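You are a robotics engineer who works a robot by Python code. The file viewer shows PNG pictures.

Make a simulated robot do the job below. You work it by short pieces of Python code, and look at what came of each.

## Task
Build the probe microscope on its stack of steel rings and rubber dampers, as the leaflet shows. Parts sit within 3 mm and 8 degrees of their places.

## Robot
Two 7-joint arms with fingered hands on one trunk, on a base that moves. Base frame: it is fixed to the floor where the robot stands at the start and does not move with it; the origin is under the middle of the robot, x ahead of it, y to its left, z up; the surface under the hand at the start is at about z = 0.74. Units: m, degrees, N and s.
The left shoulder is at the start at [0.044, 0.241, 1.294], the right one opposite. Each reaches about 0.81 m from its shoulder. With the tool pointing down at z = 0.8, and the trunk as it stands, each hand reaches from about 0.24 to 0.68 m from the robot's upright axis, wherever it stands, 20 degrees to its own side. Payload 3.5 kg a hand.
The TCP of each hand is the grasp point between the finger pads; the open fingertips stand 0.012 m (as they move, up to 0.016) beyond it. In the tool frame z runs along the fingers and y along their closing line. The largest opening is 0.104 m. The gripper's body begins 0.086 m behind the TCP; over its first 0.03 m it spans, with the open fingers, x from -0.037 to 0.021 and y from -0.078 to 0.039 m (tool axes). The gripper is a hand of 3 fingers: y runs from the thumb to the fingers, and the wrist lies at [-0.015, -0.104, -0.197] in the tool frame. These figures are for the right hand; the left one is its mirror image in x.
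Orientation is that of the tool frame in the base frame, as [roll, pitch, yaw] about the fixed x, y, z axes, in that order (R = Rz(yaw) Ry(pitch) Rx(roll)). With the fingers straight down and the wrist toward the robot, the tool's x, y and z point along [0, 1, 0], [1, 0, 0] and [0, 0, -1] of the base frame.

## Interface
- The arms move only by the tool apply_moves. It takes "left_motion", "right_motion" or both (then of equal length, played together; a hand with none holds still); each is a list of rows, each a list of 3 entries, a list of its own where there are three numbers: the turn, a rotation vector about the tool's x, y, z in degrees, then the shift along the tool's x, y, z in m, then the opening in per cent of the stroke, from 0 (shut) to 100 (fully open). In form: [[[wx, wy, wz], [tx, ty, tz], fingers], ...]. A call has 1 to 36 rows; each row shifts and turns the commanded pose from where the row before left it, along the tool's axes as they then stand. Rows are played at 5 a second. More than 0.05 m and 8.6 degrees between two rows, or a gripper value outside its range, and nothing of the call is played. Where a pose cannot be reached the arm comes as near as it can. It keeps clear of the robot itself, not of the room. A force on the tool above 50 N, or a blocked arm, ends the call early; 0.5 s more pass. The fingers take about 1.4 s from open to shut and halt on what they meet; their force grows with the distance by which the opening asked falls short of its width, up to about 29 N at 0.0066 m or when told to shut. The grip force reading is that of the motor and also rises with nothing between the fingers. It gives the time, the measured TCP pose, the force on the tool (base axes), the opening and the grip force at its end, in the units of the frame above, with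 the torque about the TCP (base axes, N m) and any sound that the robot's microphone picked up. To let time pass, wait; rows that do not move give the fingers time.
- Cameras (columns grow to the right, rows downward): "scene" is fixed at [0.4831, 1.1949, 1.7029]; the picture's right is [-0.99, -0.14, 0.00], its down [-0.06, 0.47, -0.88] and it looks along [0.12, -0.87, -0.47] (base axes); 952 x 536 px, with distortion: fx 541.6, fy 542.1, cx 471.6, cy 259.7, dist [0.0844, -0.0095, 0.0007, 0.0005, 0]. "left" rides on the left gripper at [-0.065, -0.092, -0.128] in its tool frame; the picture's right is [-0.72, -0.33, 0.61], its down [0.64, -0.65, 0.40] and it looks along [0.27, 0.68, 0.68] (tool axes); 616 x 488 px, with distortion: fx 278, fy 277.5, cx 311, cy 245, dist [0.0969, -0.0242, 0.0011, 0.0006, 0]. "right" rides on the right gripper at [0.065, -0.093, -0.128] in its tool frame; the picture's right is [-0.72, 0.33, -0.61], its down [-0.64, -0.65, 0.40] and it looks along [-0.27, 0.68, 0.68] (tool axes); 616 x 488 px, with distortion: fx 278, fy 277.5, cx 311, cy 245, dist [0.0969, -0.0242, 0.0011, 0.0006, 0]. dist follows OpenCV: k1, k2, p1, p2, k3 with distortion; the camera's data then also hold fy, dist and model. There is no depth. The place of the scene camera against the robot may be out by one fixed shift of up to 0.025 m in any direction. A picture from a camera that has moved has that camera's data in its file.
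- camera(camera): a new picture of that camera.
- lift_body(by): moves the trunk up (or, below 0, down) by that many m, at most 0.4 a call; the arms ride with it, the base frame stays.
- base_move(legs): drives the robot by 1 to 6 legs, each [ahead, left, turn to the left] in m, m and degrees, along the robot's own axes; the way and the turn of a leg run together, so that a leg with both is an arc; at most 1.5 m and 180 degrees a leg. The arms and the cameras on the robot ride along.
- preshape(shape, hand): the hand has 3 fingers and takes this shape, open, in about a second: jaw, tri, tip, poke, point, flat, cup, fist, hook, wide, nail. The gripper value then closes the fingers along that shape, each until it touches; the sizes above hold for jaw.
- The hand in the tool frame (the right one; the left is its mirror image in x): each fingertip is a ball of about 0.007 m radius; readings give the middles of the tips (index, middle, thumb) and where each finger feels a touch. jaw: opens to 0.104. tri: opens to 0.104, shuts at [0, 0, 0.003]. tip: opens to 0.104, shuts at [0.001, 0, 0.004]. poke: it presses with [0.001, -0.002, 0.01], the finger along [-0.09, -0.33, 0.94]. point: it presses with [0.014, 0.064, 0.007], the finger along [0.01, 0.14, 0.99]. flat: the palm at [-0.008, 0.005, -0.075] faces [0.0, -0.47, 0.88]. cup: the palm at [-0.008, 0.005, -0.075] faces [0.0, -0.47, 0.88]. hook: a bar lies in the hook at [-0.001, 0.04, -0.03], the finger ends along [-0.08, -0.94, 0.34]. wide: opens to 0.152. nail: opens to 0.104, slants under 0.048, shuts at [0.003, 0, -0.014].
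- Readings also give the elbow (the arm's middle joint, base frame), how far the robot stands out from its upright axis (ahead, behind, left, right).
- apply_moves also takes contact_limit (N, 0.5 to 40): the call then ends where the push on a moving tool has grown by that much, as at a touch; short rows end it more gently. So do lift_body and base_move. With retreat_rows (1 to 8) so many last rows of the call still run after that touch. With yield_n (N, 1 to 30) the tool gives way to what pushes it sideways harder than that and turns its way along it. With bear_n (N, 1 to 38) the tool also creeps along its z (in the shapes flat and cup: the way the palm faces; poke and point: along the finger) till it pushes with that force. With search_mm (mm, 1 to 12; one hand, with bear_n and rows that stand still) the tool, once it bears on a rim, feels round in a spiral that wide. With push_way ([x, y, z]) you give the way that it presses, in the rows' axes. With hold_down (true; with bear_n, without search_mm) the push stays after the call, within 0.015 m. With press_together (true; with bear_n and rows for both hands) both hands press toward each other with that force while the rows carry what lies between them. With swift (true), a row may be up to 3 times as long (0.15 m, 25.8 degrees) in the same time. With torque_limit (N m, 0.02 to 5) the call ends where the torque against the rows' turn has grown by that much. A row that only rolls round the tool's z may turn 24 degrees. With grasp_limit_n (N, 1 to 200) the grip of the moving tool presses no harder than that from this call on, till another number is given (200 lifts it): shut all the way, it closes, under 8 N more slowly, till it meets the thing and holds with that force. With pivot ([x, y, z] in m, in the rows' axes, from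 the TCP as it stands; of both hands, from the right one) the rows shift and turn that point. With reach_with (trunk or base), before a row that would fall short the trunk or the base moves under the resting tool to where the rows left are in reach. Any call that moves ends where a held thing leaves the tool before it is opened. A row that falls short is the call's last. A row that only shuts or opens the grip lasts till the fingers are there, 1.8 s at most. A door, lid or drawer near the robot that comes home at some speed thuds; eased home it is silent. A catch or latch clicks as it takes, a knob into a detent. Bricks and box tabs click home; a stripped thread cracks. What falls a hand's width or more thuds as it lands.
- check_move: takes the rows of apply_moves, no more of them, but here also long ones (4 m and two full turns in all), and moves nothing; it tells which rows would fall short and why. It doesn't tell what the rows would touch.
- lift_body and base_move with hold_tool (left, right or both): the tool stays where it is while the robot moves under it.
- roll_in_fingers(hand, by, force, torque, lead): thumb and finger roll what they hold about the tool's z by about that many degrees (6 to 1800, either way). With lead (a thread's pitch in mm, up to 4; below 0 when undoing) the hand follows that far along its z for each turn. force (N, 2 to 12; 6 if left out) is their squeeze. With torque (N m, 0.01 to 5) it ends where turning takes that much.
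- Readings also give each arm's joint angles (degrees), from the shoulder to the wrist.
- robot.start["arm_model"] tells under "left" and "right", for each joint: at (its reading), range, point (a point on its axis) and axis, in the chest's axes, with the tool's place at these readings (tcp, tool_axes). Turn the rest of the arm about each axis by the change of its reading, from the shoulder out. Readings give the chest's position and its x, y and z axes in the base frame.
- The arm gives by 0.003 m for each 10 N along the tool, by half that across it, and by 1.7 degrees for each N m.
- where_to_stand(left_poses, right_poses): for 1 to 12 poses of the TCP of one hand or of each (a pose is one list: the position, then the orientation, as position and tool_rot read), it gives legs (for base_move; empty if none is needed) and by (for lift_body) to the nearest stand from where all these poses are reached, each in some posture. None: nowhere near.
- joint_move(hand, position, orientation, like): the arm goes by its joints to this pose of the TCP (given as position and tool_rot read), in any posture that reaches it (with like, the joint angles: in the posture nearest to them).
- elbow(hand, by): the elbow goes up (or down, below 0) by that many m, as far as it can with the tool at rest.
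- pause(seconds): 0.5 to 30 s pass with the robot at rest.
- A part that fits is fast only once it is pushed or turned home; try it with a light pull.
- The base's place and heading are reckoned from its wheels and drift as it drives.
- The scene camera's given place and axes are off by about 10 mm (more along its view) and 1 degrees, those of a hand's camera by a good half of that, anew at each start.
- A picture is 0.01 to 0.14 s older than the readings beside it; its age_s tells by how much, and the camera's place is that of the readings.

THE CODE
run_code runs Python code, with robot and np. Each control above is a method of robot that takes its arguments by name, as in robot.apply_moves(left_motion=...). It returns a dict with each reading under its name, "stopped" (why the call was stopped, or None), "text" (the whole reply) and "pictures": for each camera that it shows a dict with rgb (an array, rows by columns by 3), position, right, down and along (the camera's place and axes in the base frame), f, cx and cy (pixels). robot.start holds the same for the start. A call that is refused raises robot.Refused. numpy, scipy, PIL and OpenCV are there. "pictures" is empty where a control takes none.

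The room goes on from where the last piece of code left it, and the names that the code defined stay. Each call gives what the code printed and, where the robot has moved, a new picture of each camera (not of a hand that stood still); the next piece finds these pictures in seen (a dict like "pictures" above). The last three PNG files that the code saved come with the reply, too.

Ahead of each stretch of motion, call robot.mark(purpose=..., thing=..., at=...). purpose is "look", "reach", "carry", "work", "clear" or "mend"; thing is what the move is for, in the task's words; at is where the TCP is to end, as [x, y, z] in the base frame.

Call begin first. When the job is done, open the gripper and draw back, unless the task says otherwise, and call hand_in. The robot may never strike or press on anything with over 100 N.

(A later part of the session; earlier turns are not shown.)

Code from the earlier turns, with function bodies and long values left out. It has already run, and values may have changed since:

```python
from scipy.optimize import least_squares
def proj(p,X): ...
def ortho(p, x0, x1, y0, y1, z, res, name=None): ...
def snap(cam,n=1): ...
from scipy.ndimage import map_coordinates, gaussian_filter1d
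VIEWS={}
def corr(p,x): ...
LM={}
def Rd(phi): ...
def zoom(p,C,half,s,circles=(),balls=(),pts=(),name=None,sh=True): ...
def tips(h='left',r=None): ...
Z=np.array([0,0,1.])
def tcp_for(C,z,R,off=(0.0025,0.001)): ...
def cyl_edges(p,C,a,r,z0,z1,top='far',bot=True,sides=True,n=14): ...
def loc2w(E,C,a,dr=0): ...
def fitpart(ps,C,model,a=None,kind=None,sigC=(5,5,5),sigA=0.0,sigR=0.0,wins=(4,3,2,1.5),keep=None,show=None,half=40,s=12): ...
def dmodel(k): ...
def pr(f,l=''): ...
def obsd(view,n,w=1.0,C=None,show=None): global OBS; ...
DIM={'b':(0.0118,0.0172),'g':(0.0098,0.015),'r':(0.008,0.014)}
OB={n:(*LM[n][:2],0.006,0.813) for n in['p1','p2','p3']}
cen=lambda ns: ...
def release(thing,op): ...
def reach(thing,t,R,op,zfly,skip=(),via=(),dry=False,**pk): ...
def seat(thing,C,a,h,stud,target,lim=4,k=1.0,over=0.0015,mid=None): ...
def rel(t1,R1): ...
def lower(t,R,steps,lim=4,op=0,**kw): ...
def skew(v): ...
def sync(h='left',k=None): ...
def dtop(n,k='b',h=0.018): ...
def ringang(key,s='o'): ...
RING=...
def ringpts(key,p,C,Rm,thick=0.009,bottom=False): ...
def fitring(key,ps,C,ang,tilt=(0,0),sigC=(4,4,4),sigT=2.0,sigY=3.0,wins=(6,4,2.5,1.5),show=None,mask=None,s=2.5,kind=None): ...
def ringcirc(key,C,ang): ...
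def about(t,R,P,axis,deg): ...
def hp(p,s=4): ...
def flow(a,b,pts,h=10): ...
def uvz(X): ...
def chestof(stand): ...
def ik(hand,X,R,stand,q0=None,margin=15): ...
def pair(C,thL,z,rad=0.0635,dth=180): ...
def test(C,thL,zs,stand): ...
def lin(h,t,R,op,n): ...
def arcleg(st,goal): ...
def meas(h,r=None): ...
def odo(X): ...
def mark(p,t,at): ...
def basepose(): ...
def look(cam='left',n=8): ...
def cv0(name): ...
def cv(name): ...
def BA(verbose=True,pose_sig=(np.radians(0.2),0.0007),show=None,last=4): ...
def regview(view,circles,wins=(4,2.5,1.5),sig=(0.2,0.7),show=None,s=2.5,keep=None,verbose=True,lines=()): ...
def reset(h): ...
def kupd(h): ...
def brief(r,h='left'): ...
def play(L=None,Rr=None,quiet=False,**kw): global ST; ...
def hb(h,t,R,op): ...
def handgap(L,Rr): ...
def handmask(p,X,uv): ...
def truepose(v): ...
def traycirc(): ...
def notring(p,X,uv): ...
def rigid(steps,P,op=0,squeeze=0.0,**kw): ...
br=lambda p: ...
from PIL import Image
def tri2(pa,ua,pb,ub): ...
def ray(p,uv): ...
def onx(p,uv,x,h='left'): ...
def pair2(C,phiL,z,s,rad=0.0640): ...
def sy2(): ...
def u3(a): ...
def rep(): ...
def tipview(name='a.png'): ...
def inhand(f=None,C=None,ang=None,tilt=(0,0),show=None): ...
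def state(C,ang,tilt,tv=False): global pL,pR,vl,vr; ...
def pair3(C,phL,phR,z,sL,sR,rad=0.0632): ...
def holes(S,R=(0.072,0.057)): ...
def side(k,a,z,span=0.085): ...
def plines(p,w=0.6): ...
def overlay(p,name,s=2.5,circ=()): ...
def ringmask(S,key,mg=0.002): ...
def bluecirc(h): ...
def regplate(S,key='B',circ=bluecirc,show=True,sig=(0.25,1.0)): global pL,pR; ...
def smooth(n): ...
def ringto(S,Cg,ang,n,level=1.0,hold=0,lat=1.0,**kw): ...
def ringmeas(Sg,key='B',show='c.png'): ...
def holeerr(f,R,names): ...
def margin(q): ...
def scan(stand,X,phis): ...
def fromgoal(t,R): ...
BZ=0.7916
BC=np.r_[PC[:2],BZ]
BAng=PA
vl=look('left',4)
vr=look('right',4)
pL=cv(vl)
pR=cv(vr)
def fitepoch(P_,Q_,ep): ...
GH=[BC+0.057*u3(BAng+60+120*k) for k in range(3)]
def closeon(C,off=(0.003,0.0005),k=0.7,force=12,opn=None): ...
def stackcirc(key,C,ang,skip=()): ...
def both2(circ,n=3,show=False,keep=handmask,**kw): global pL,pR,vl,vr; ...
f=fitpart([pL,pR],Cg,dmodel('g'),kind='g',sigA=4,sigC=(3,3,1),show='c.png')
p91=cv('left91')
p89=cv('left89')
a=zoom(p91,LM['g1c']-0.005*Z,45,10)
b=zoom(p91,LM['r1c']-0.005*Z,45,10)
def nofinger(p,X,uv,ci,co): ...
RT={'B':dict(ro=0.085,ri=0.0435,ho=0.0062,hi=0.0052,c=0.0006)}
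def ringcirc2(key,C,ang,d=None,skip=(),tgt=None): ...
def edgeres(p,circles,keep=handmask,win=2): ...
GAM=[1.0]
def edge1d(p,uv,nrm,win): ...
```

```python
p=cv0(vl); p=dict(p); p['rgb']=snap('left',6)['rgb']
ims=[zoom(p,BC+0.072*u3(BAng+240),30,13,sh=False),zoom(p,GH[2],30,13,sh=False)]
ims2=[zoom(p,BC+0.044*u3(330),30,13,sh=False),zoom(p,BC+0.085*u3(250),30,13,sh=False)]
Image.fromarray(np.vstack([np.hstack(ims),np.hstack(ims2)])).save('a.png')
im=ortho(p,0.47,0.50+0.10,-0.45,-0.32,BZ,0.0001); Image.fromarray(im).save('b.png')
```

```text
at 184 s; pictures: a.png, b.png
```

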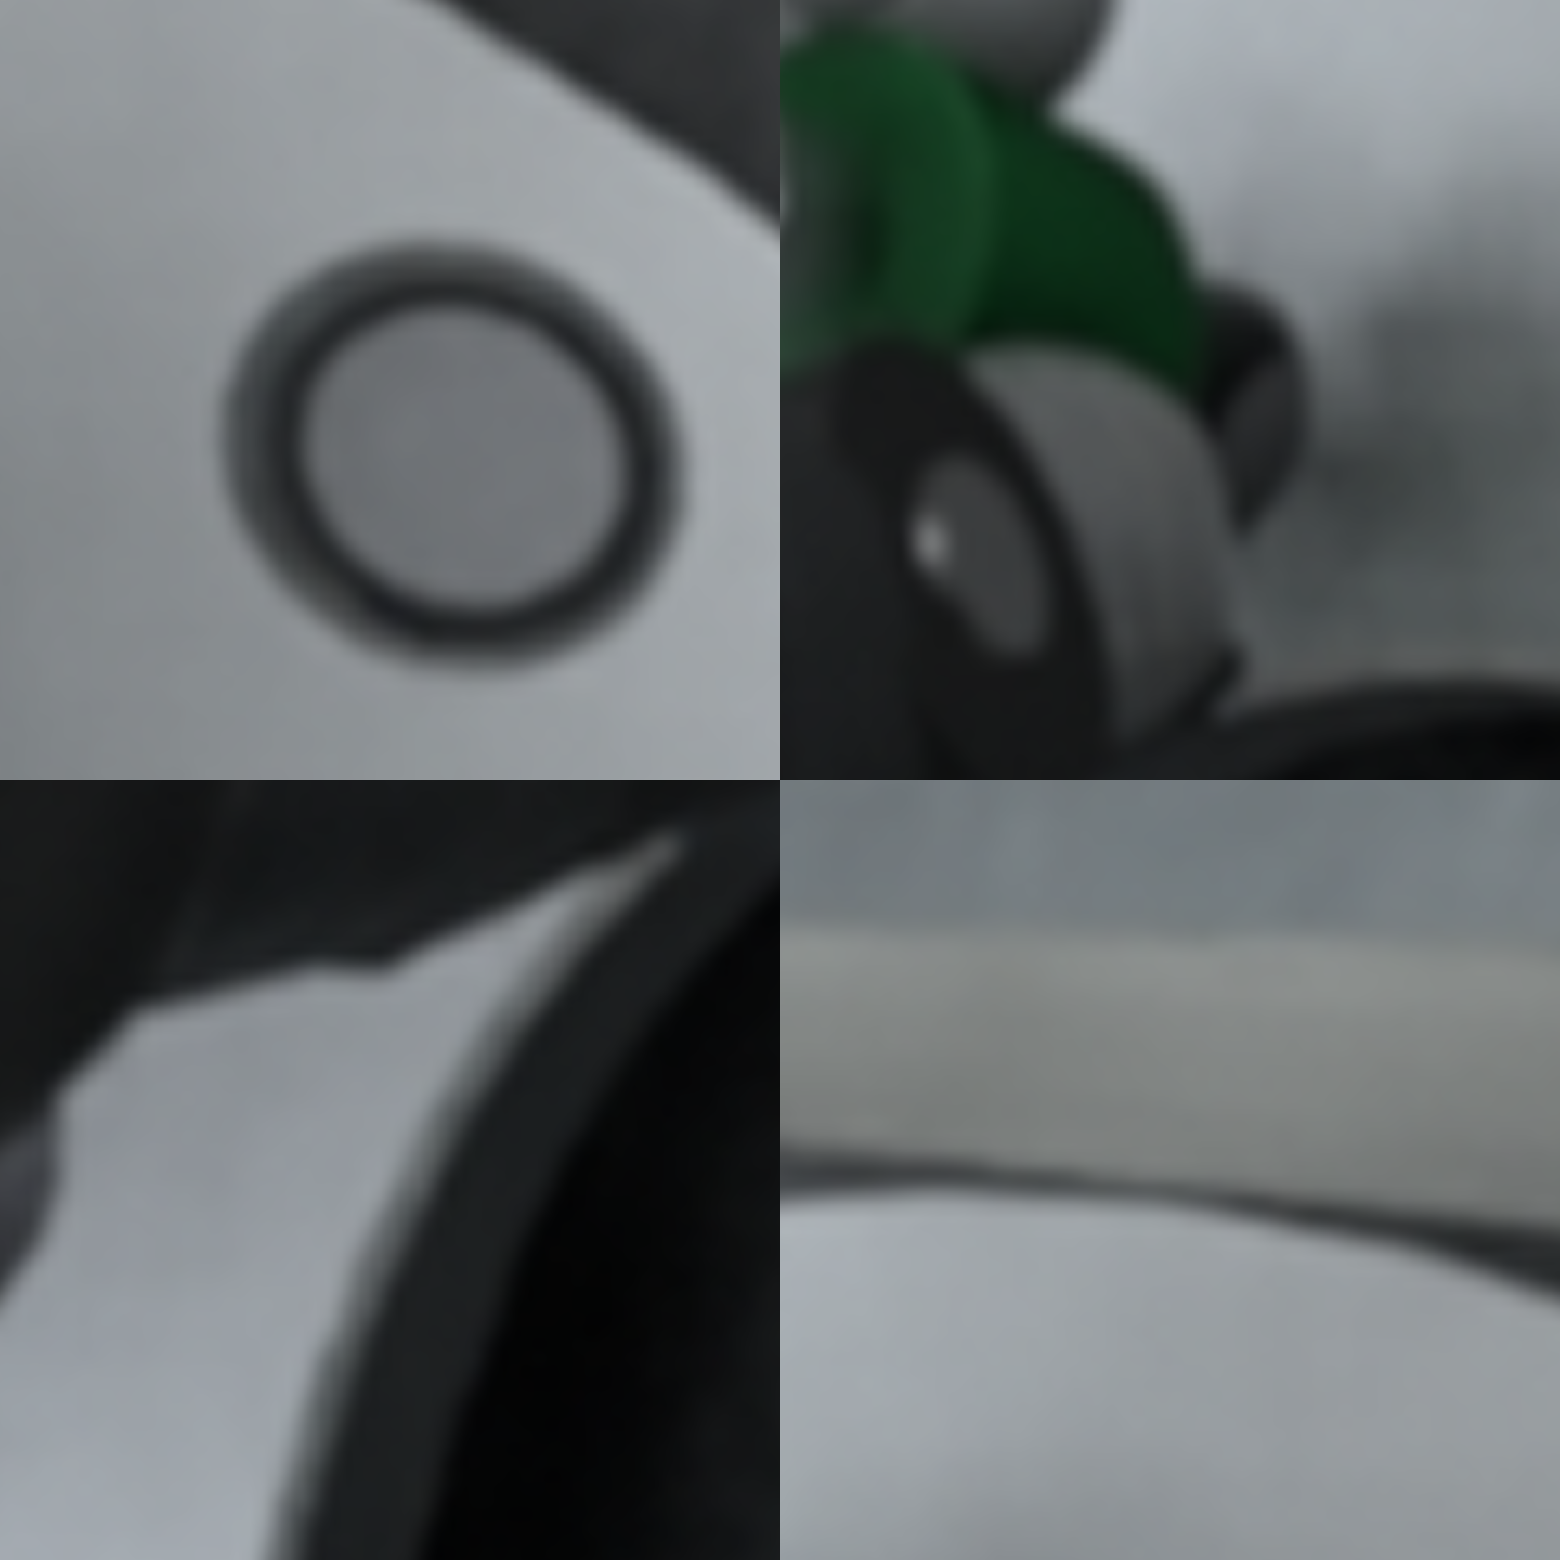

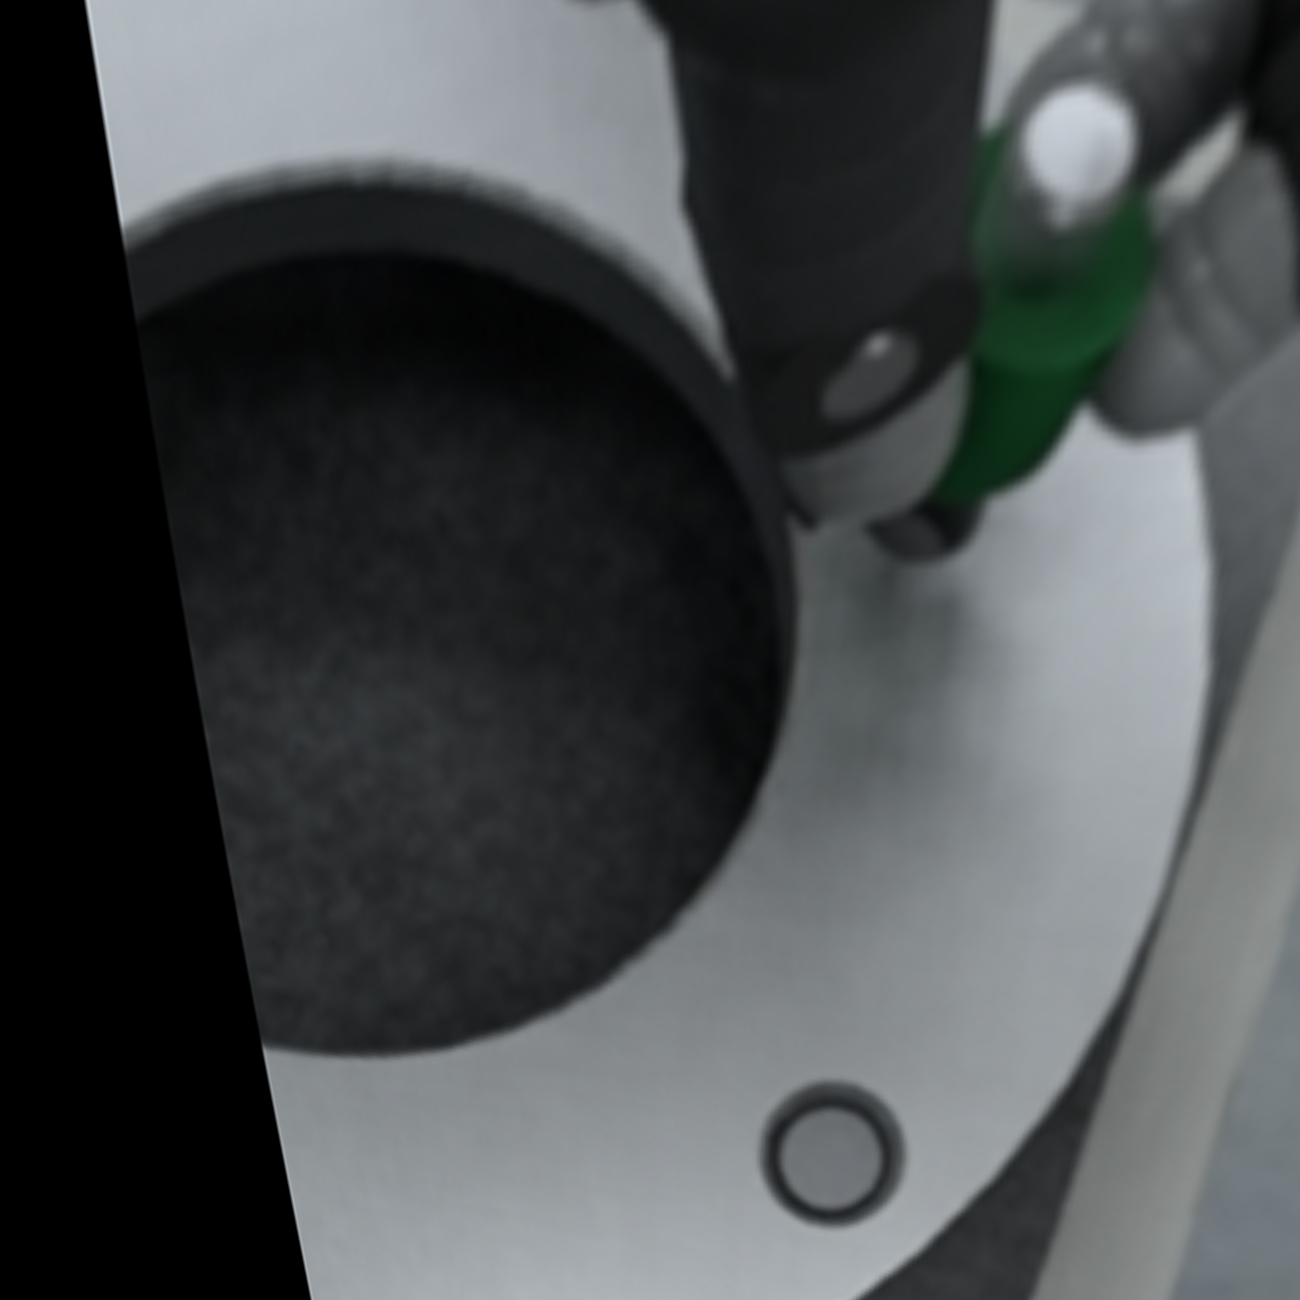

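```python
GAM[0]=1.6
RT={'B':dict(ro=0.085,ri=0.044,ho=0.0064,hi=0.0054,c=0.0008),'S':dict(ro=0.069,ri=0.0295,ho=0.0054,hi=0.0044,c=0.0008),'Y':dict(ro=0.052,ri=None,ho=0.0044,hi=0.0034,c=0.0008)}
def ringcirc3(p,key,C,ang,skip=(),tgt=None):
    G=RING[key]; d=RT[key]; c=d['c']; out=[(C-c/2*Z,d['ro']-c/2,0,0.25,(-70,70)),(C,d['ro']-c*0.85,0,0.6,(100,260))]
    hs=[(C,d['ri'],0,0.6,'c')] if G['ri'] else []
    hs+=[(C+G['Ro']*u3(ang+120*k),d['ho'],-1,0.7,f'o{k}') for k in range(3)]+[(C+G['Ri']*u3(ang+60+120*k),d['hi'],-1,1.0,f'i{k}') for k in range(3)]
    for X,r,s,w,n in hs:
        if n in skip: continue
        v=p['position']-X; cot=np.hypot(v[0],v[1])/v[2]; w*=1.6 if n==tgt else 1
        out+=[(X,r+c*0.85-0.5*c*max(0,1-cot),s,w,(-85,85)),(X-c/2*Z,r+c/2,s,w*0.35,(100,260))]
    return out
def regring(key,C,ang,skip=(),tgt=None,keep=handmask,show=False,extra=lambda p:[],lines=lambda p:[],sig=(0.15,0.6)):
    global pL,pR
    pL=regview(vl,ringcirc3(cv0(vl),key,C,ang,skip,tgt)+extra(cv0(vl)),keep=keep,sig=sig,lines=lines(cv0(vl)),show='a.png' if show else None)
    pR=regview(vr,ringcirc3(cv0(vr),key,C,ang,skip,tgt)+extra(cv0(vr)),keep=keep,sig=sig,lines=lines(cv0(vr)),show='b.png' if show else None)
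def held(Cp,rad,h):
    """mask for the hands and the part in them"""
    def m(p,X,uv):
        ok=handmask(p,X,uv); d=X-p['position']; d/=np.linalg.norm(d,axis=1)[:,None]
        for z in np.linspace(0,h,6):
            c=Cp-z*Z; s=(c[2]-p['position'][2])/d[:,2]; ok&=np.linalg.norm(p['position']+d*s[:,None]-c,axis=1)>rad+0.0012
        return ok
    return m
for g_ in(1.3,1.6,2.0):
    GAM[0]=g_; regring('B',BC,BAng,tgt='i2',keep=held(f['C'],0.0099,0.015),show=g_==1.6)
    g=fitpart([pL,pR],f['C'],dmodel('g'),kind='g',sigA=2,sigC=(3,3,1),keep=nofinger,sigR=0.15); pr(g); print('  tip',(g['C']-g['a']*(0.0144+0.005)-GH[2])*1e3)
GAM[0]=1.6
```

```text
reg left92 [0.01 0.17 0.39] [-0.5 -0.4  0.9] n [19, 7, 26, 17, 5, 3, 0, 0, 12, 4, 0, 0, 0, 0, 4, 0] mad 0.69
reg right93 [-0.14  0.04  0.29] [-0.   0.5 -0.2] n [30, 29, 30, 20, 2, 5, 6, 6, 6, 6, 5, 6, 6, 6, 6, 5] mad 0.33
 [ 0.5531 -0.4136  0.8174] tilt [-0.1 -1.4] dr 0.18 n [14, 19] mad 0.13 sd [0.21 0.15 0.2 ] [0.5 0.8]
  tip [ 2.365  -0.1103  6.4111]
reg left92 [0.01 0.17 0.38] [-0.6 -0.4  0.8] n [19, 7, 26, 16, 5, 3, 0, 0, 12, 3, 0, 0, 0, 0, 4, 0] mad 0.63
reg right93 [-0.16  0.05  0.33] [-0.   0.4 -0. ] n [32, 29, 30, 21, 2, 5, 6, 6, 6, 6, 5, 6, 6, 6, 6, 5] mad 0.22
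 [ 0.553  -0.4134  0.8176] tilt [ 0.6 -1.9] dr 0.25 n [14, 18] mad 0.16 sd [0.21 0.15 0.2 ] [0.5 0.8]
  tip [2.0122 0.2264 6.6296]
reg left92 [0.02 0.18 0.37] [-0.6 -0.3  0.9] n [18, 7, 26, 17, 5, 3, 0, 0, 12, 2, 0, 0, 0, 0, 4, 0] mad 0.76
reg right93 [-0.18  0.05  0.38] [0.  0.3 0.2] n [32, 29, 30, 21, 2, 5, 6, 6, 6, 6, 5, 6, 6, 6, 6, 6] mad 0.19
 [ 0.553  -0.4134  0.8175] tilt [ 1.  -1.3] dr 0.13 n [14, 18] mad 0.15 sd [0.25 0.17 0.22] [0.5 0.8]
  tip [1.881  0.081  6.5236]
at 184 s; pictures: a.png, b.png
```

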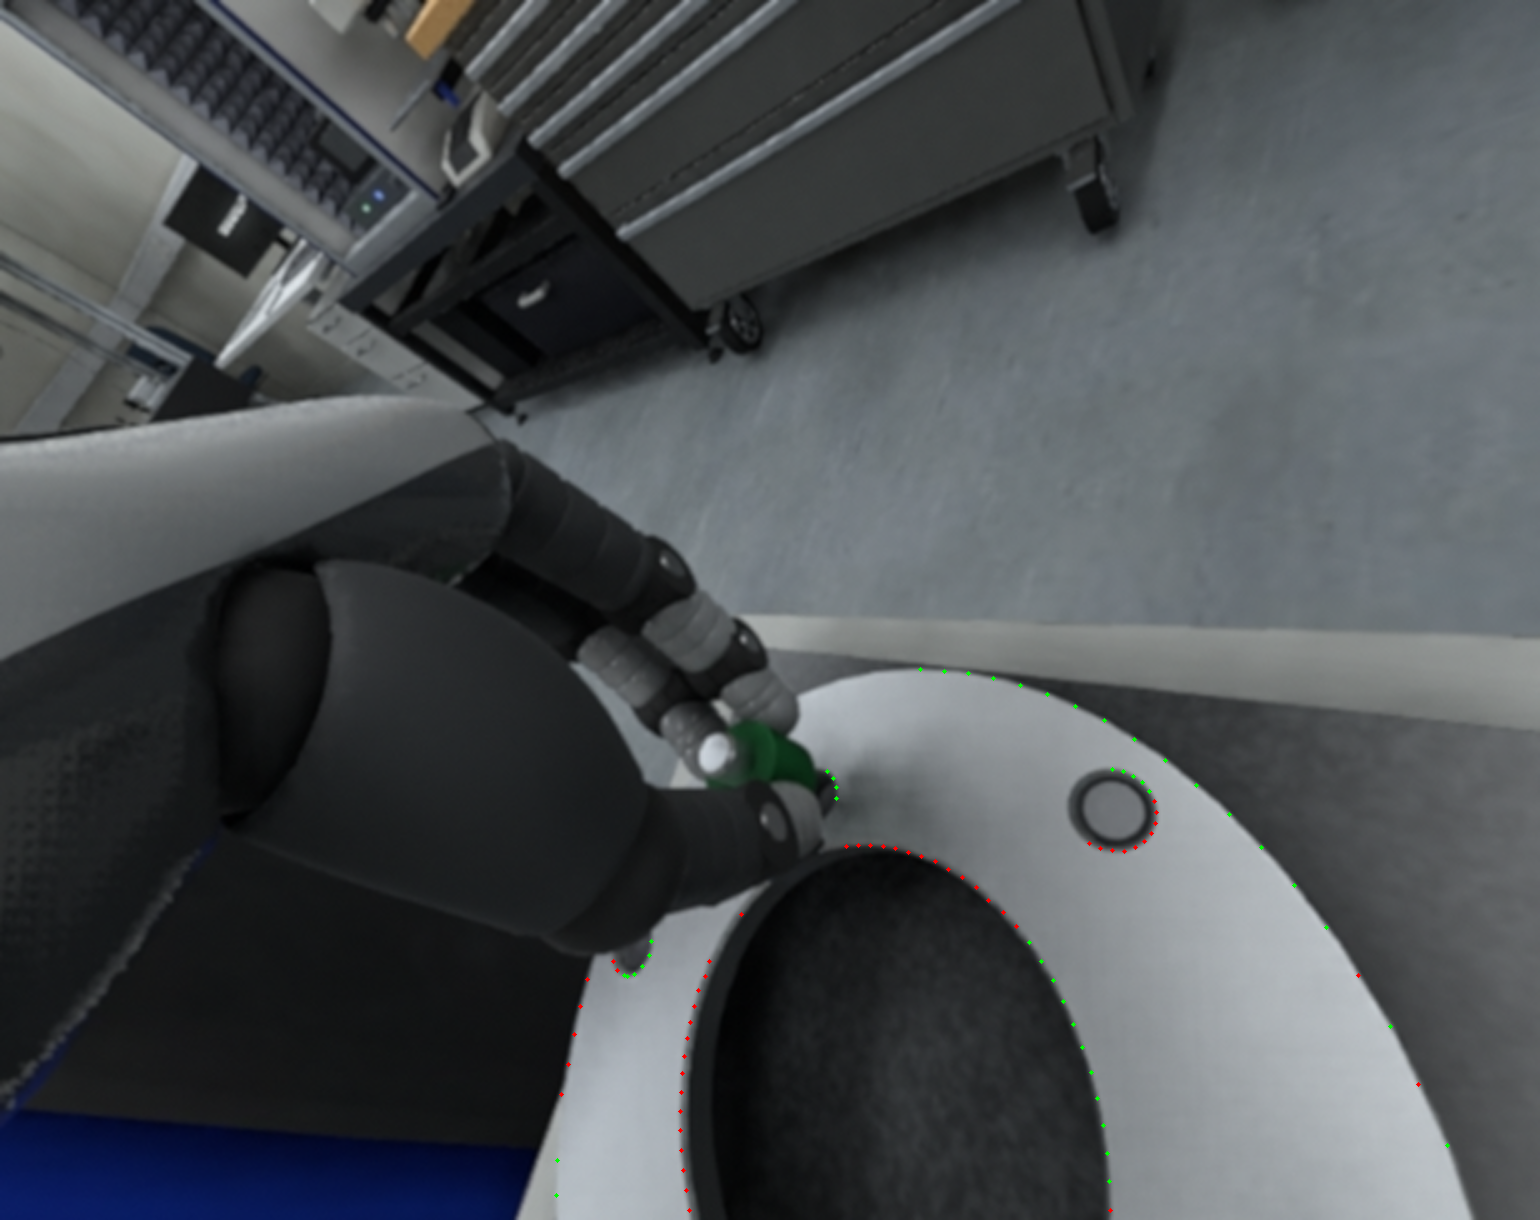

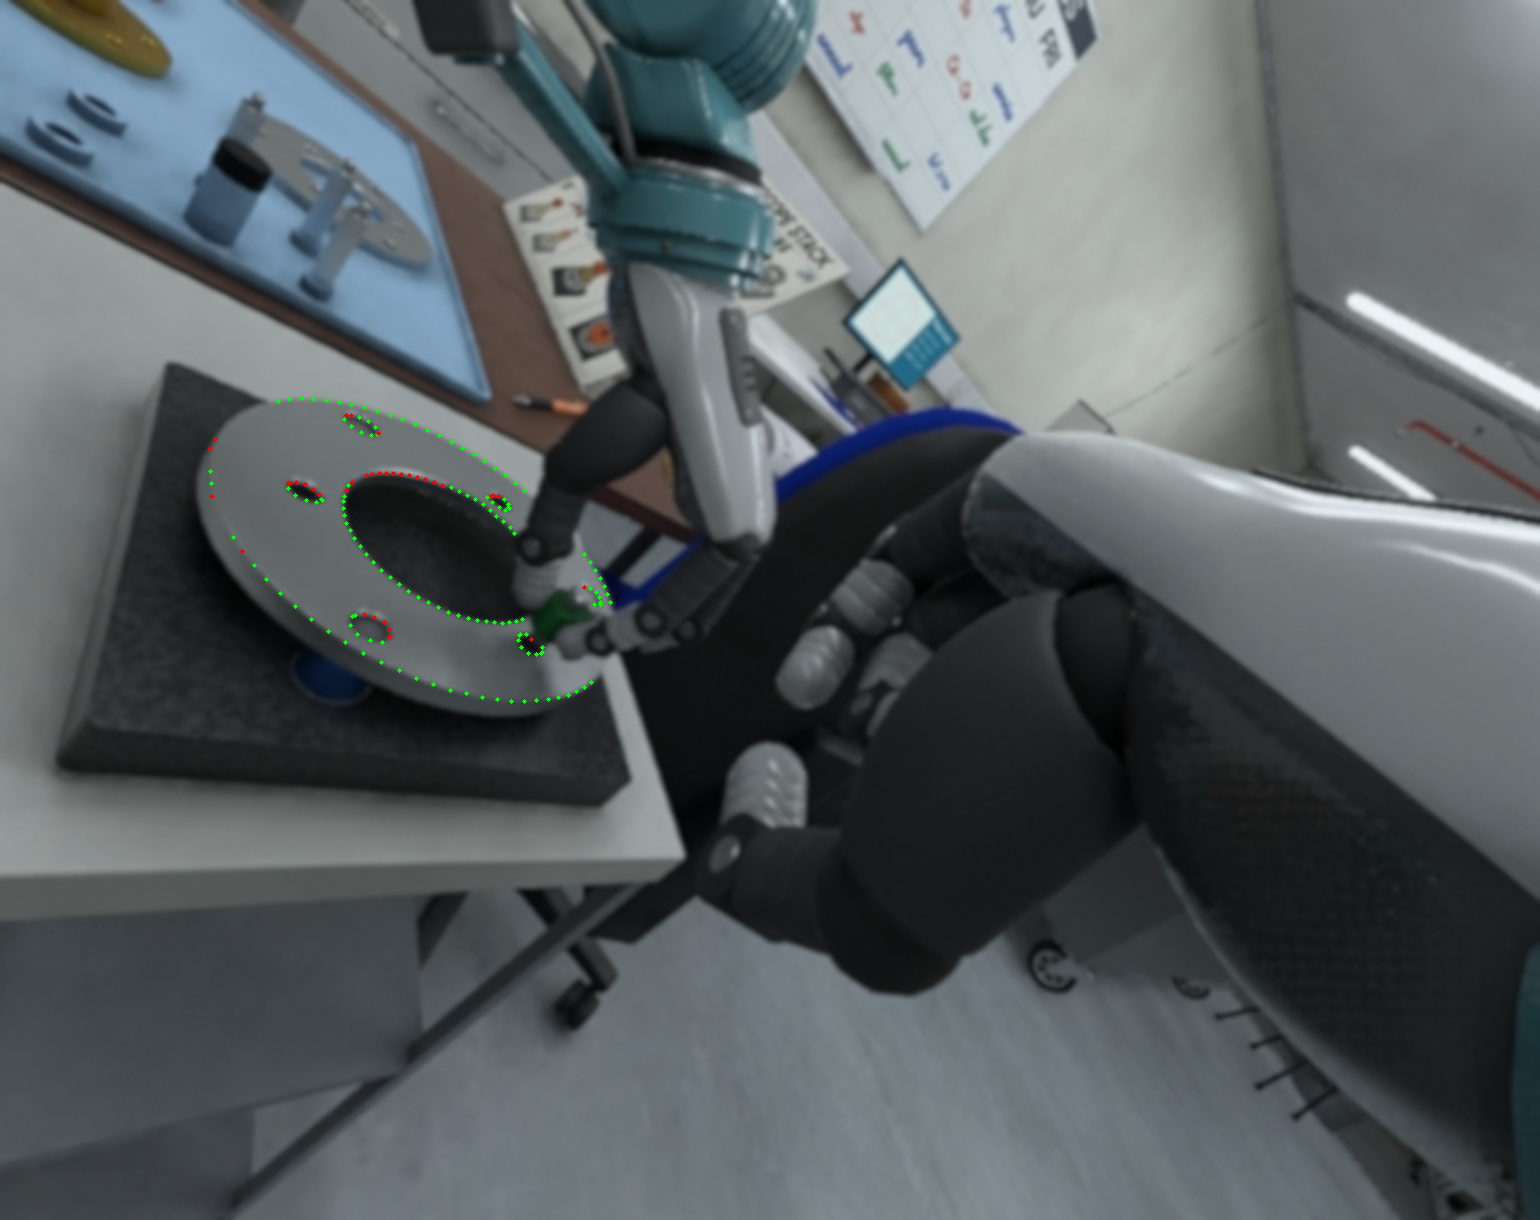

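```python
def ringedges(key,C,ang,d,p,skip=()):
    G=dict(RING[key],**d); out=[]
    def arc(X,r,a0,a1,n,s,w,tag):
        az=np.degrees(np.arctan2(*(p['position']-X)[1::-1]))
        for t in az+np.linspace(a0,a1,n): out.append((X+r*u3(t),u3(t),s,w,tag))
    c=0.0008
    arc(C-c/2*Z,G['ro']-c/2+G.get('e_on',0),-70,70,24,0,0.35,'on'); arc(C,G['ro']-c*0.85,95,265,36,0,0.7,'of')
    hs=([(C,G['ri'],0,0.7,'c')] if G['ri'] else [])+[(C+G['Ro']*u3(ang+120*k),G['ho'],-1,0.8,f'o{k}') for k in range(3)]+[(C+G['Ri']*u3(ang+60+120*k),G['hi'],-1,1.0,f'i{k}') for k in range(3)]
    for X,r,s,w,n in hs:
        if n in skip: continue
        v=p['position']-X; cot=np.hypot(v[0],v[1])/v[2]; m=28 if n=='c' else 8
        arc(X,r+c*0.85-0.5*c*max(0,1-cot),-85,85,m,s,w,n+'n'); arc(X-c/2*Z,r+c/2+G.get('e_f',0),100,260,m,s,w*0.35,n+'f')
    return [np.array([o[i] for o in out]) for i in range(5)]
def jointring(key,views,C,ang,d0,free,keeps,wins=(3,2,1.5),sig=(0.15,0.6)):
    n=len(views); base=[cv0(v) for v in views]; names=list(free); sg=np.r_[np.tile(np.r_[[np.radians(sig[0])]*3,[sig[1]*1e-3]*3],n),[free[k] for k in names]]
    x=np.r_[np.concatenate([VIEWS[v].get('d',np.zeros(6)) for v in views]),np.zeros(len(names))]
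    def par(x):
        d=dict(d0); a=ang; Cc=C.copy()
        for k,v in zip(names,x[6*n:]):
            if k=='ang': a=ang+v
            elif k in'xyz': Cc['xyz'.index(k)]+=v
            else: d[k]=d.get(k,RING[key].get(k,0))+v
        return Cc,a,d
    for win in wins:
        D=[]
        for i in range(n):
            p=corr(base[i],x[6*i:6*i+6]); X,U,s,w,tag=ringedges(key,*par(x),base[i]); uv=proj(p,X); t=proj(p,X+np.cross(Z,U)*1e-4)-uv; t/=np.linalg.norm(t,axis=1)[:,None]; nr=np.c_[-t[:,1],t[:,0]]; g=((proj(p,X+U*1e-3)-uv)*nr).sum(1); nr*=np.sign(g)[:,None]
            off,ok,ci,co=edge1d(p,uv,nr,win); dd=ci.mean(1)-co.mean(1); ok&=np.where(s!=0,s*dd>12,np.abs(ci-co).max(1)>10); dv=X-p['position']; ok&=(dv@p['along'])/np.linalg.norm(dv,axis=1)>0.5
            if keeps[i]: ok&=keeps[i](p,X,uv)
            D.append((ok,(uv+nr*off[:,None])[ok],nr[ok],w[ok],tag[ok],np.abs(g[ok])))
        def res(x): return [((proj(corr(base[i],x[6*i:6*i+6]),ringedges(key,*par(x),base[i])[0][D[i][0]])-D[i][1])*D[i][2]).sum(1) for i in range(n)]
        def f_(x):
            r=np.concatenate(res(x))/0.3; return np.r_[np.concatenate([d[3] for d in D])*r/np.sqrt(np.sqrt(1+(r/(win*0.8))**2)*np.sqrt(1+(r/(win*2))**2)),x/sg]
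        x=least_squares(f_,x,x_scale=sg).x
    for i,(v,e) in enumerate(zip(views,res(x))):
        VIEWS[v]['d']=x[6*i:6*i+6]; tg=D[i][4]
        print(v,np.degrees(x[6*i:6*i+3]).round(2),(x[6*i+3:6*i+6]*1e3).round(1),'mad',np.median(np.abs(e)).round(2),' '.join(f'{k}:{-np.median((e/D[i][5])[tg==k]):.1f}' for k in sorted(set(tg))))
    Cc,a,d=par(x); print(Cc,round(a,2),{k:round(v*1e3,2) for k,v in d.items() if v}); return Cc,a,d
km=held(f['C'],0.0099,0.015)
C_,a_,d_=jointring('B',[vl,vr,'left89','right90'],BC,-18.9,RT['B'],dict(ang=0.4,ro=5e-4,ri=1e-3,ho=5e-4,hi=5e-4,Ro=3e-4,Ri=5e-4,e_on=5e-4,e_f=5e-4),[km,km,None,None])
pL,pR=cv(vl),cv(vr); Gt=C_+d_['Ri']*u3(a_+300)
g=fitpart([pL,pR],f['C'],dmodel('g'),kind='g',sigA=2,sigC=(3,3,1),keep=nofinger,sigR=0.15,show='c.png'); pr(g); print('  tip',(g['C']-g['a']*(0.0144+0.005)-Gt)*1e3)
```

```text
left92 [-0.13 -0.02  0.04] [-0.7 -0.5  1.2] mad 0.26 cf:0.6 cn:-0.0 i2n:0.1 o0n:0.0 o2n:0.1 of:0.2 on:-0.1
right93 [-0.05  0.02  0.09] [-0.3  0.1 -0.1] mad 0.14 cf:-0.3 cn:0.0 i0f:0.1 i0n:0.1 i1f:-0.3 i1n:-0.1 i2f:1.0 i2n:0.1 o0f:0.5 o0n:0.0 o1f:0.0 o1n:-0.3 o2f:-0.0 o2n:-0.0 of:-0.1 on:-0.0
left89 [-0.06  0.    0.03] [-0.1 -0.  -0.1] mad 0.14 cf:-0.9 cn:-0.2 i0f:0.5 i0n:0.2 i1f:-0.6 i1n:0.1 i2f:0.0 i2n:1.0 o0f:1.0 o0n:0.1 o1n:0.3 o2f:-0.5 o2n:-0.5 of:0.2 on:-0.4
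right90 [-0.09 -0.02  0.07] [-0.5  0.4 -0.1] mad 0.15 cf:-0.7 cn:0.0 i0f:-0.5 i0n:1.0 i1f:-0.2 i1n:-0.1 i2f:-0.3 i2n:-0.1 o0f:-0.2 o0n:-0.2 o1f:-0.1 o1n:-0.2 o2f:0.3 o2n:-0.0 of:-0.1 on:0.0
[ 0.5394 -0.3572  0.7916] -19.3 {'ro': np.float64(85.64), 'ri': np.float64(43.62), 'ho': np.float64(6.11), 'hi': np.float64(5.01), 'c': 0.8, 'Ro': np.float64(72.18), 'Ri': np.float64(57.0), 'e_on': np.float64(-0.55), 'e_f': np.float64(-0.38)}
 [ 0.5524 -0.4137  0.8179] tilt [ 0.8 -2. ] dr 0.24 n [13, 17] mad 0.17 sd [0.22 0.17 0.21] [0.6 0.9]
  tip [2.1449 0.1457 6.9344]
at 184 s; pictures: c.png
```

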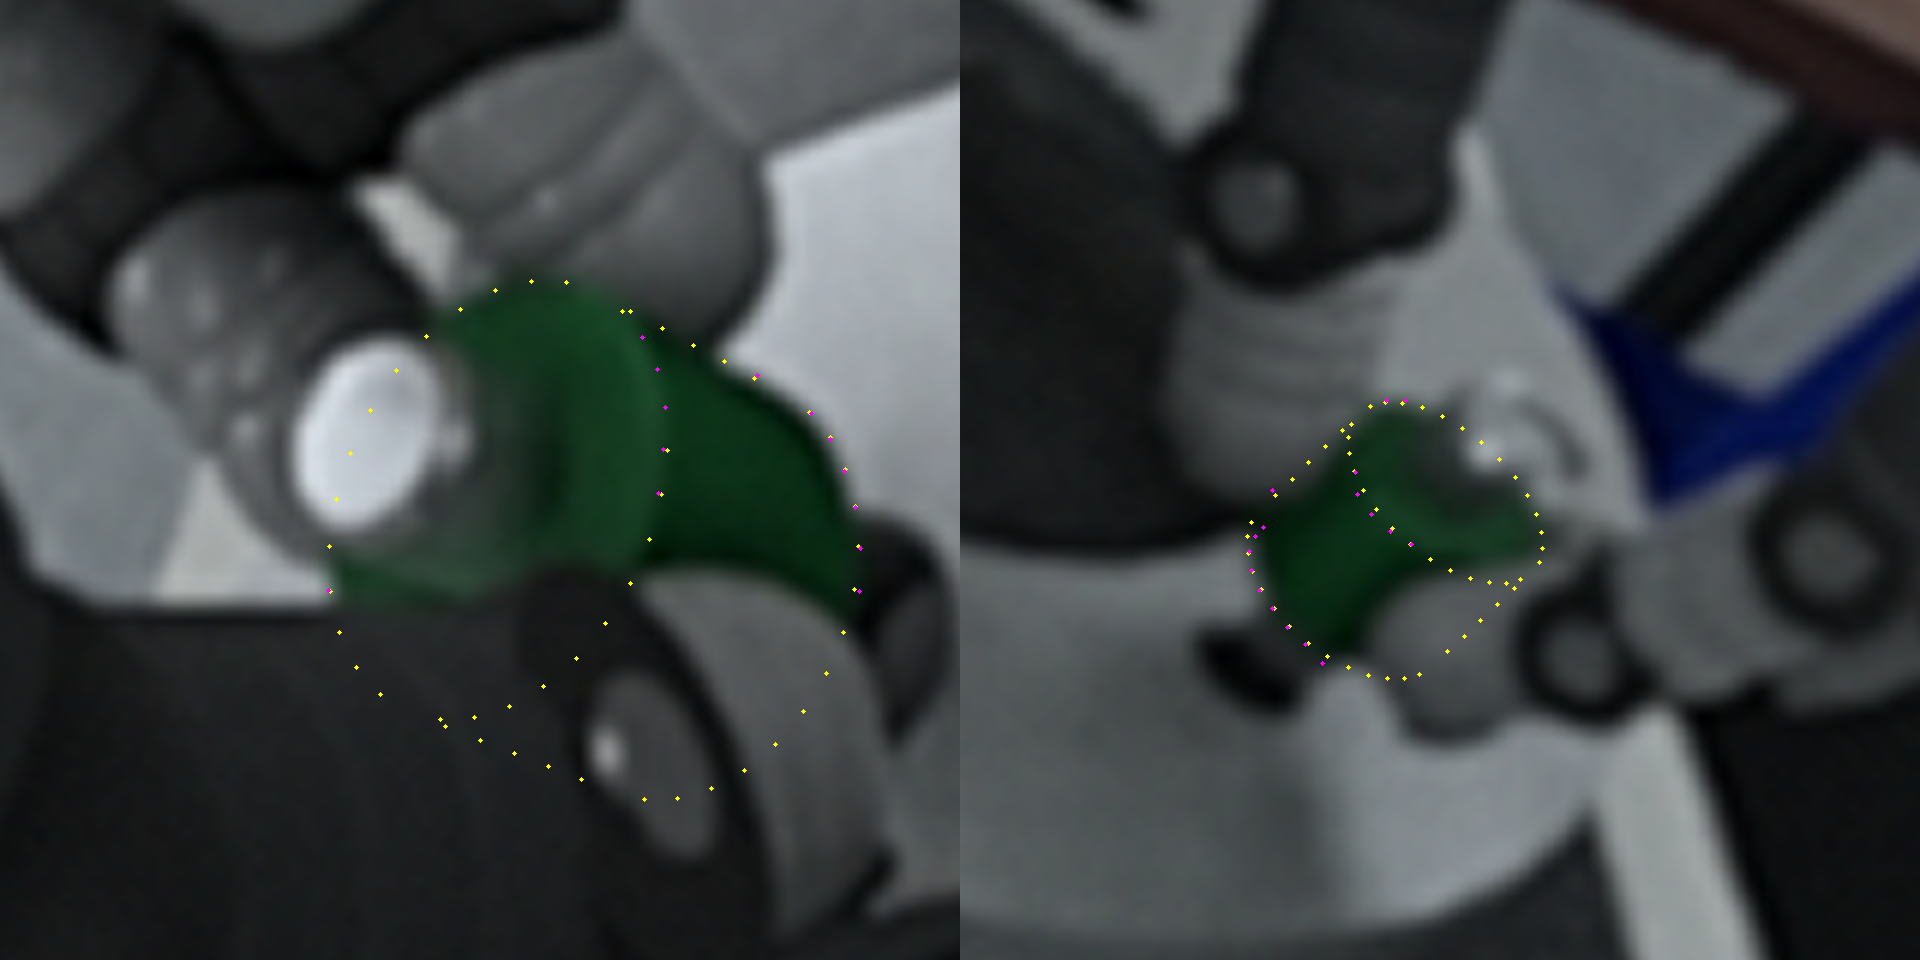

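```python
RT['B']=d_; BAng=a_; GH=[BC+0.057*u3(BAng+60+120*k) for k in range(3)]
Cd=np.r_[GH[2][:2]+[0.0020,0.0],0.8180]
left_=seat('green damper',Cd,Z,0.015,0.0065,GH[2],lim=4,over=0.001)
vl=look('left',2); vr=look('right',2)
def measheld(key,C,ang,Cp,k,h,tgt,show='c.png',sigA=2):
    global pL,pR
    km=held(Cp,DIM[k][0],h); jointring(key,[vl,vr],C,ang,RT[key],{},[km,km]); pL,pR=cv(vl),cv(vr)
    g=fitpart([pL,pR],Cp,dmodel(k),kind=k,sigA=sigA,sigC=(3,3,1),keep=nofinger,sigR=0.15,show=show); pr(g); print('  top',(g['C']-tgt)*1e3,'tip',(g['C']-g['a']*(h+0.005)-tgt)*1e3); return g
g=measheld('B',BC,BAng,GH[2]+(0.015+left_)*Z,'g',0.015,GH[2])
```

```text
t=185.1 left stop=None pos=[ 0.5463 -0.4138  0.806 ] rot=[179.7, 0.1, 28.7] err=[0.5 0.3 1. ] [-0.2 -0.   0.1] F=[-0.2, -1.2, 0.2] M=[0.0, -0.01, 0.0] open=0.0127 grip=11.7
   tips [[-0.0072, 0.0115, 0.0045], [0.0104, 0.0117, 0.0043], [-0.0003, -0.0155, 0.0026]] q [51.1, 13.0, -40.2, 75.9, 32.7, -65.3, 3.9] chest [0.0208, -0.1955, 1.1743]
   > left_touch: [[-0.0036, 0.0084, 0.0036], [0.0077, 0.0075, 0.0031], [0.0014, -0.0096, 0.0033]]
expected 11.4 went down 11.6
left94 [-0.17  0.03  0.01] [-0.2 -0.6  0.8] mad 0.57 cf:1.9 cn:-0.0 o0f:0.5 o0n:-0.4 o2n:0.1 of:2.4 on:0.4
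right95 [-0.04  0.01  0.08] [-0.4  0.1 -0.2] mad 0.17 cf:-0.4 cn:0.0 i0f:-0.3 i0n:0.1 i1f:-0.3 i1n:-0.2 o0f:0.5 o0n:0.1 o1f:0.4 o1n:-0.3 o2f:-0.0 o2n:0.0 of:-0.1 on:-0.0
[ 0.5394 -0.3572  0.7916] -19.3 {'ro': np.float64(85.64), 'ri': np.float64(43.62), 'ho': np.float64(6.11), 'hi': np.float64(5.01), 'c': 0.8, 'Ro': np.float64(72.18), 'Ri': np.float64(57.0), 'e_on': np.float64(-0.55), 'e_f': np.float64(-0.38)}
 [ 0.5517 -0.4133  0.8068] tilt [ 2.9 -0.4] dr 0.09 n [13, 22] mad 0.22 sd [0.27 0.13 0.26] [0.6 0.8]
  top [ 1.6383 -0.1392 15.167 ] tip [ 0.6136  0.0121 -4.8062]
at 185 s; pictures: scene, left, c.png
```

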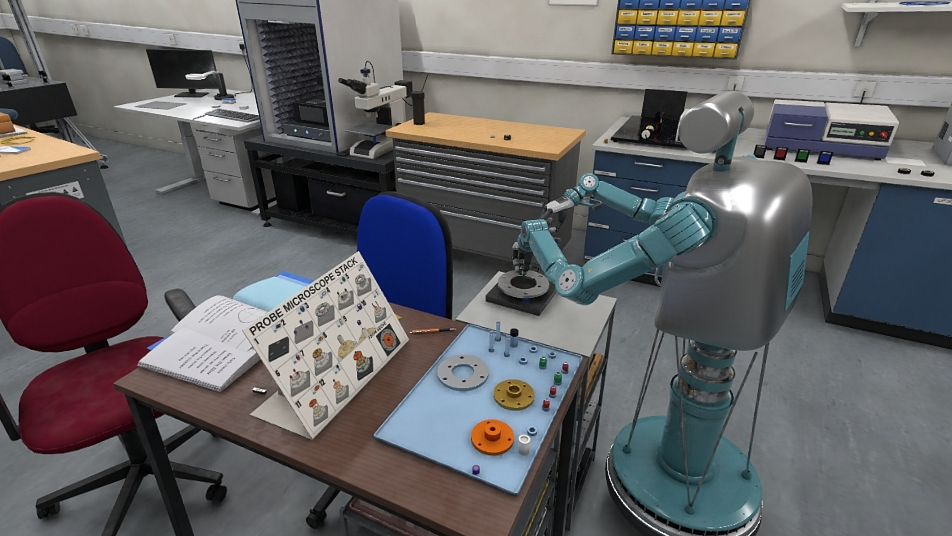

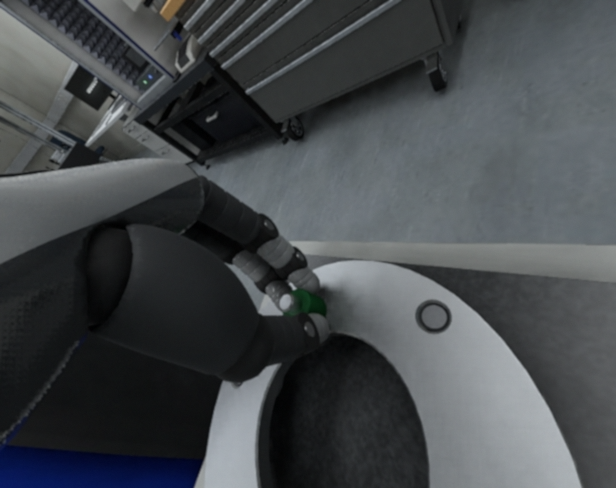

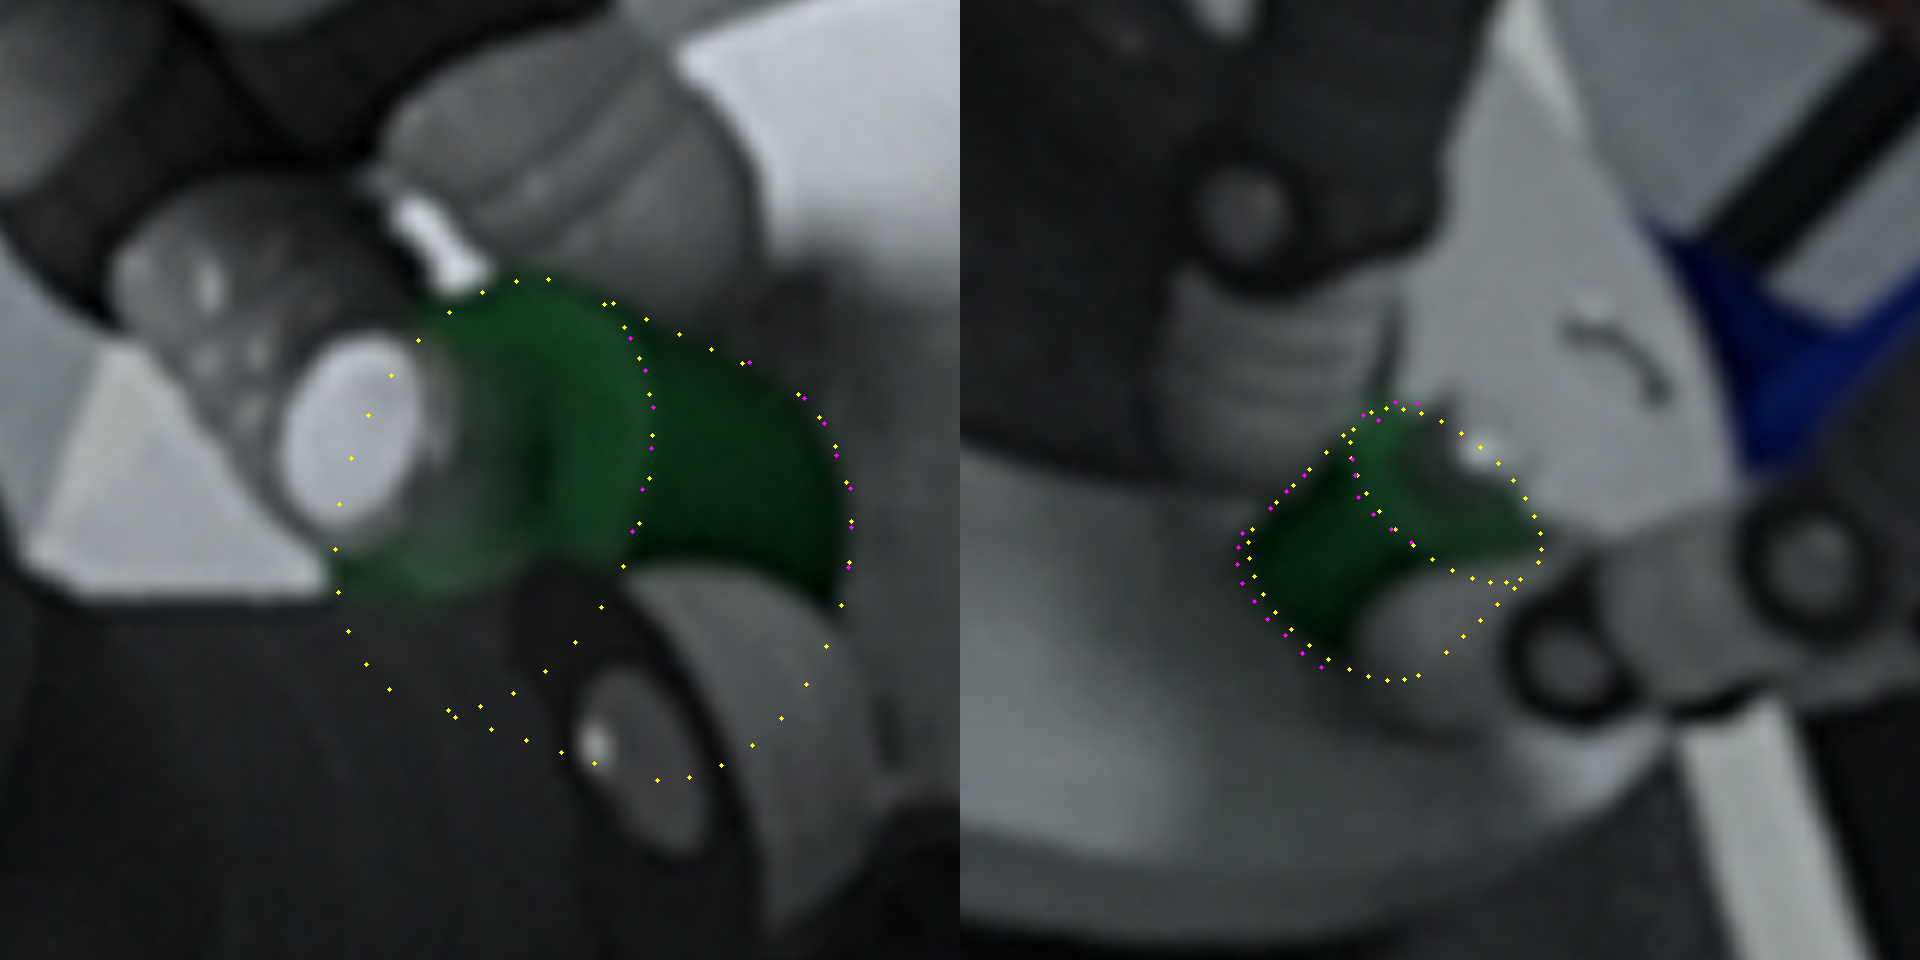

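```python
jointring.__defaults__=((6,4,2.5,1.5),(0.2,0.8))
OB['G2']=(GH[2][0],GH[2][1],0.0105,0.815)
release('green damper',38)
R=Rd(-62); C=LM['g1c']; t=tcp_for(C,C[2]-0.0025,R,(0.002,0.0))
r=reach('green damper',t,R,38,0.855,skip=['g1','ST','G2'])
v=look('left',2); f=obsd(v,'g1',show='a.png'); t,R=meas('left'); print((R.T@(f['C']-t)*1e3).round(1))
vr=look('right',2); jointring('B',[vr],BC,BAng,RT['B'],{},[None]); g=fitpart([cv(vr)],GH[2]+0.015*Z,dmodel('g'),kind='g',sigA=3,sigC=(0.3,0.3,3),sigR=0.2,show='b.png'); pr(g); print((g['C']-GH[2])*1e3)
```

```text
17 rows, clearance [(18.2, 'g3'), (27.8, 'r1'), (58.5, 'k'), (58.7, 'p3')]
t=190.3 left stop=None pos=[0.4605 0.0152 0.7655] rot=[179.8, -0.1, 28.5] err=[ 2.6  1.2 -1.1] [-0.1 -0.2 -0.1] F=[-0.3, 0.7, -0.7] M=[-0.01, 0.01, -0.02] open=0.0402 grip=0.0
   tips [[-0.0062, 0.0271, 0.0032], [0.0114, 0.0267, 0.0046], [-0.0002, -0.0288, 0.0033]] q [-35.3, 47.7, 25.6, 118.6, 71.2, -50.4, -33.4] chest [0.0208, -0.1955, 1.1743]
g1 left96 [0.4599 0.0145 0.7693] tilt [ 0. -0.] dr 0.12 n [43] mad 0.13 sd [0.26 0.12 0.29] [0. 0.]
[-0.9  0.3 -3.8]
right97 [-0.08 -0.05  0.07] [-0.7  0.4 -0.2] mad 0.17 cf:-0.8 cn:-0.0 i0f:-0.5 i0n:0.9 i1f:-0.1 i1n:-0.1 o0f:0.0 o0n:0.0 o1f:-0.2 o1n:-0.1 o2f:0.3 o2n:-0.0 of:0.1 on:0.0
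[ 0.5394 -0.3572  0.7916] -19.3 {'ro': np.float64(85.64), 'ri': np.float64(43.62), 'ho': np.float64(6.11), 'hi': np.float64(5.01), 'c': 0.8, 'Ro': np.float64(72.18), 'Ri': np.float64(57.0), 'e_on': np.float64(-0.55), 'e_f': np.float64(-0.38)}
 [ 0.5499 -0.413   0.8073] tilt [ 1.1 -0.9] dr 0.1 n [47] mad 0.15 sd [0.25 0.18 0.22] [0.7 0.7]
[-0.1566  0.1636 15.735 ]
at 190 s; pictures: scene, left, a.png, b.png
```

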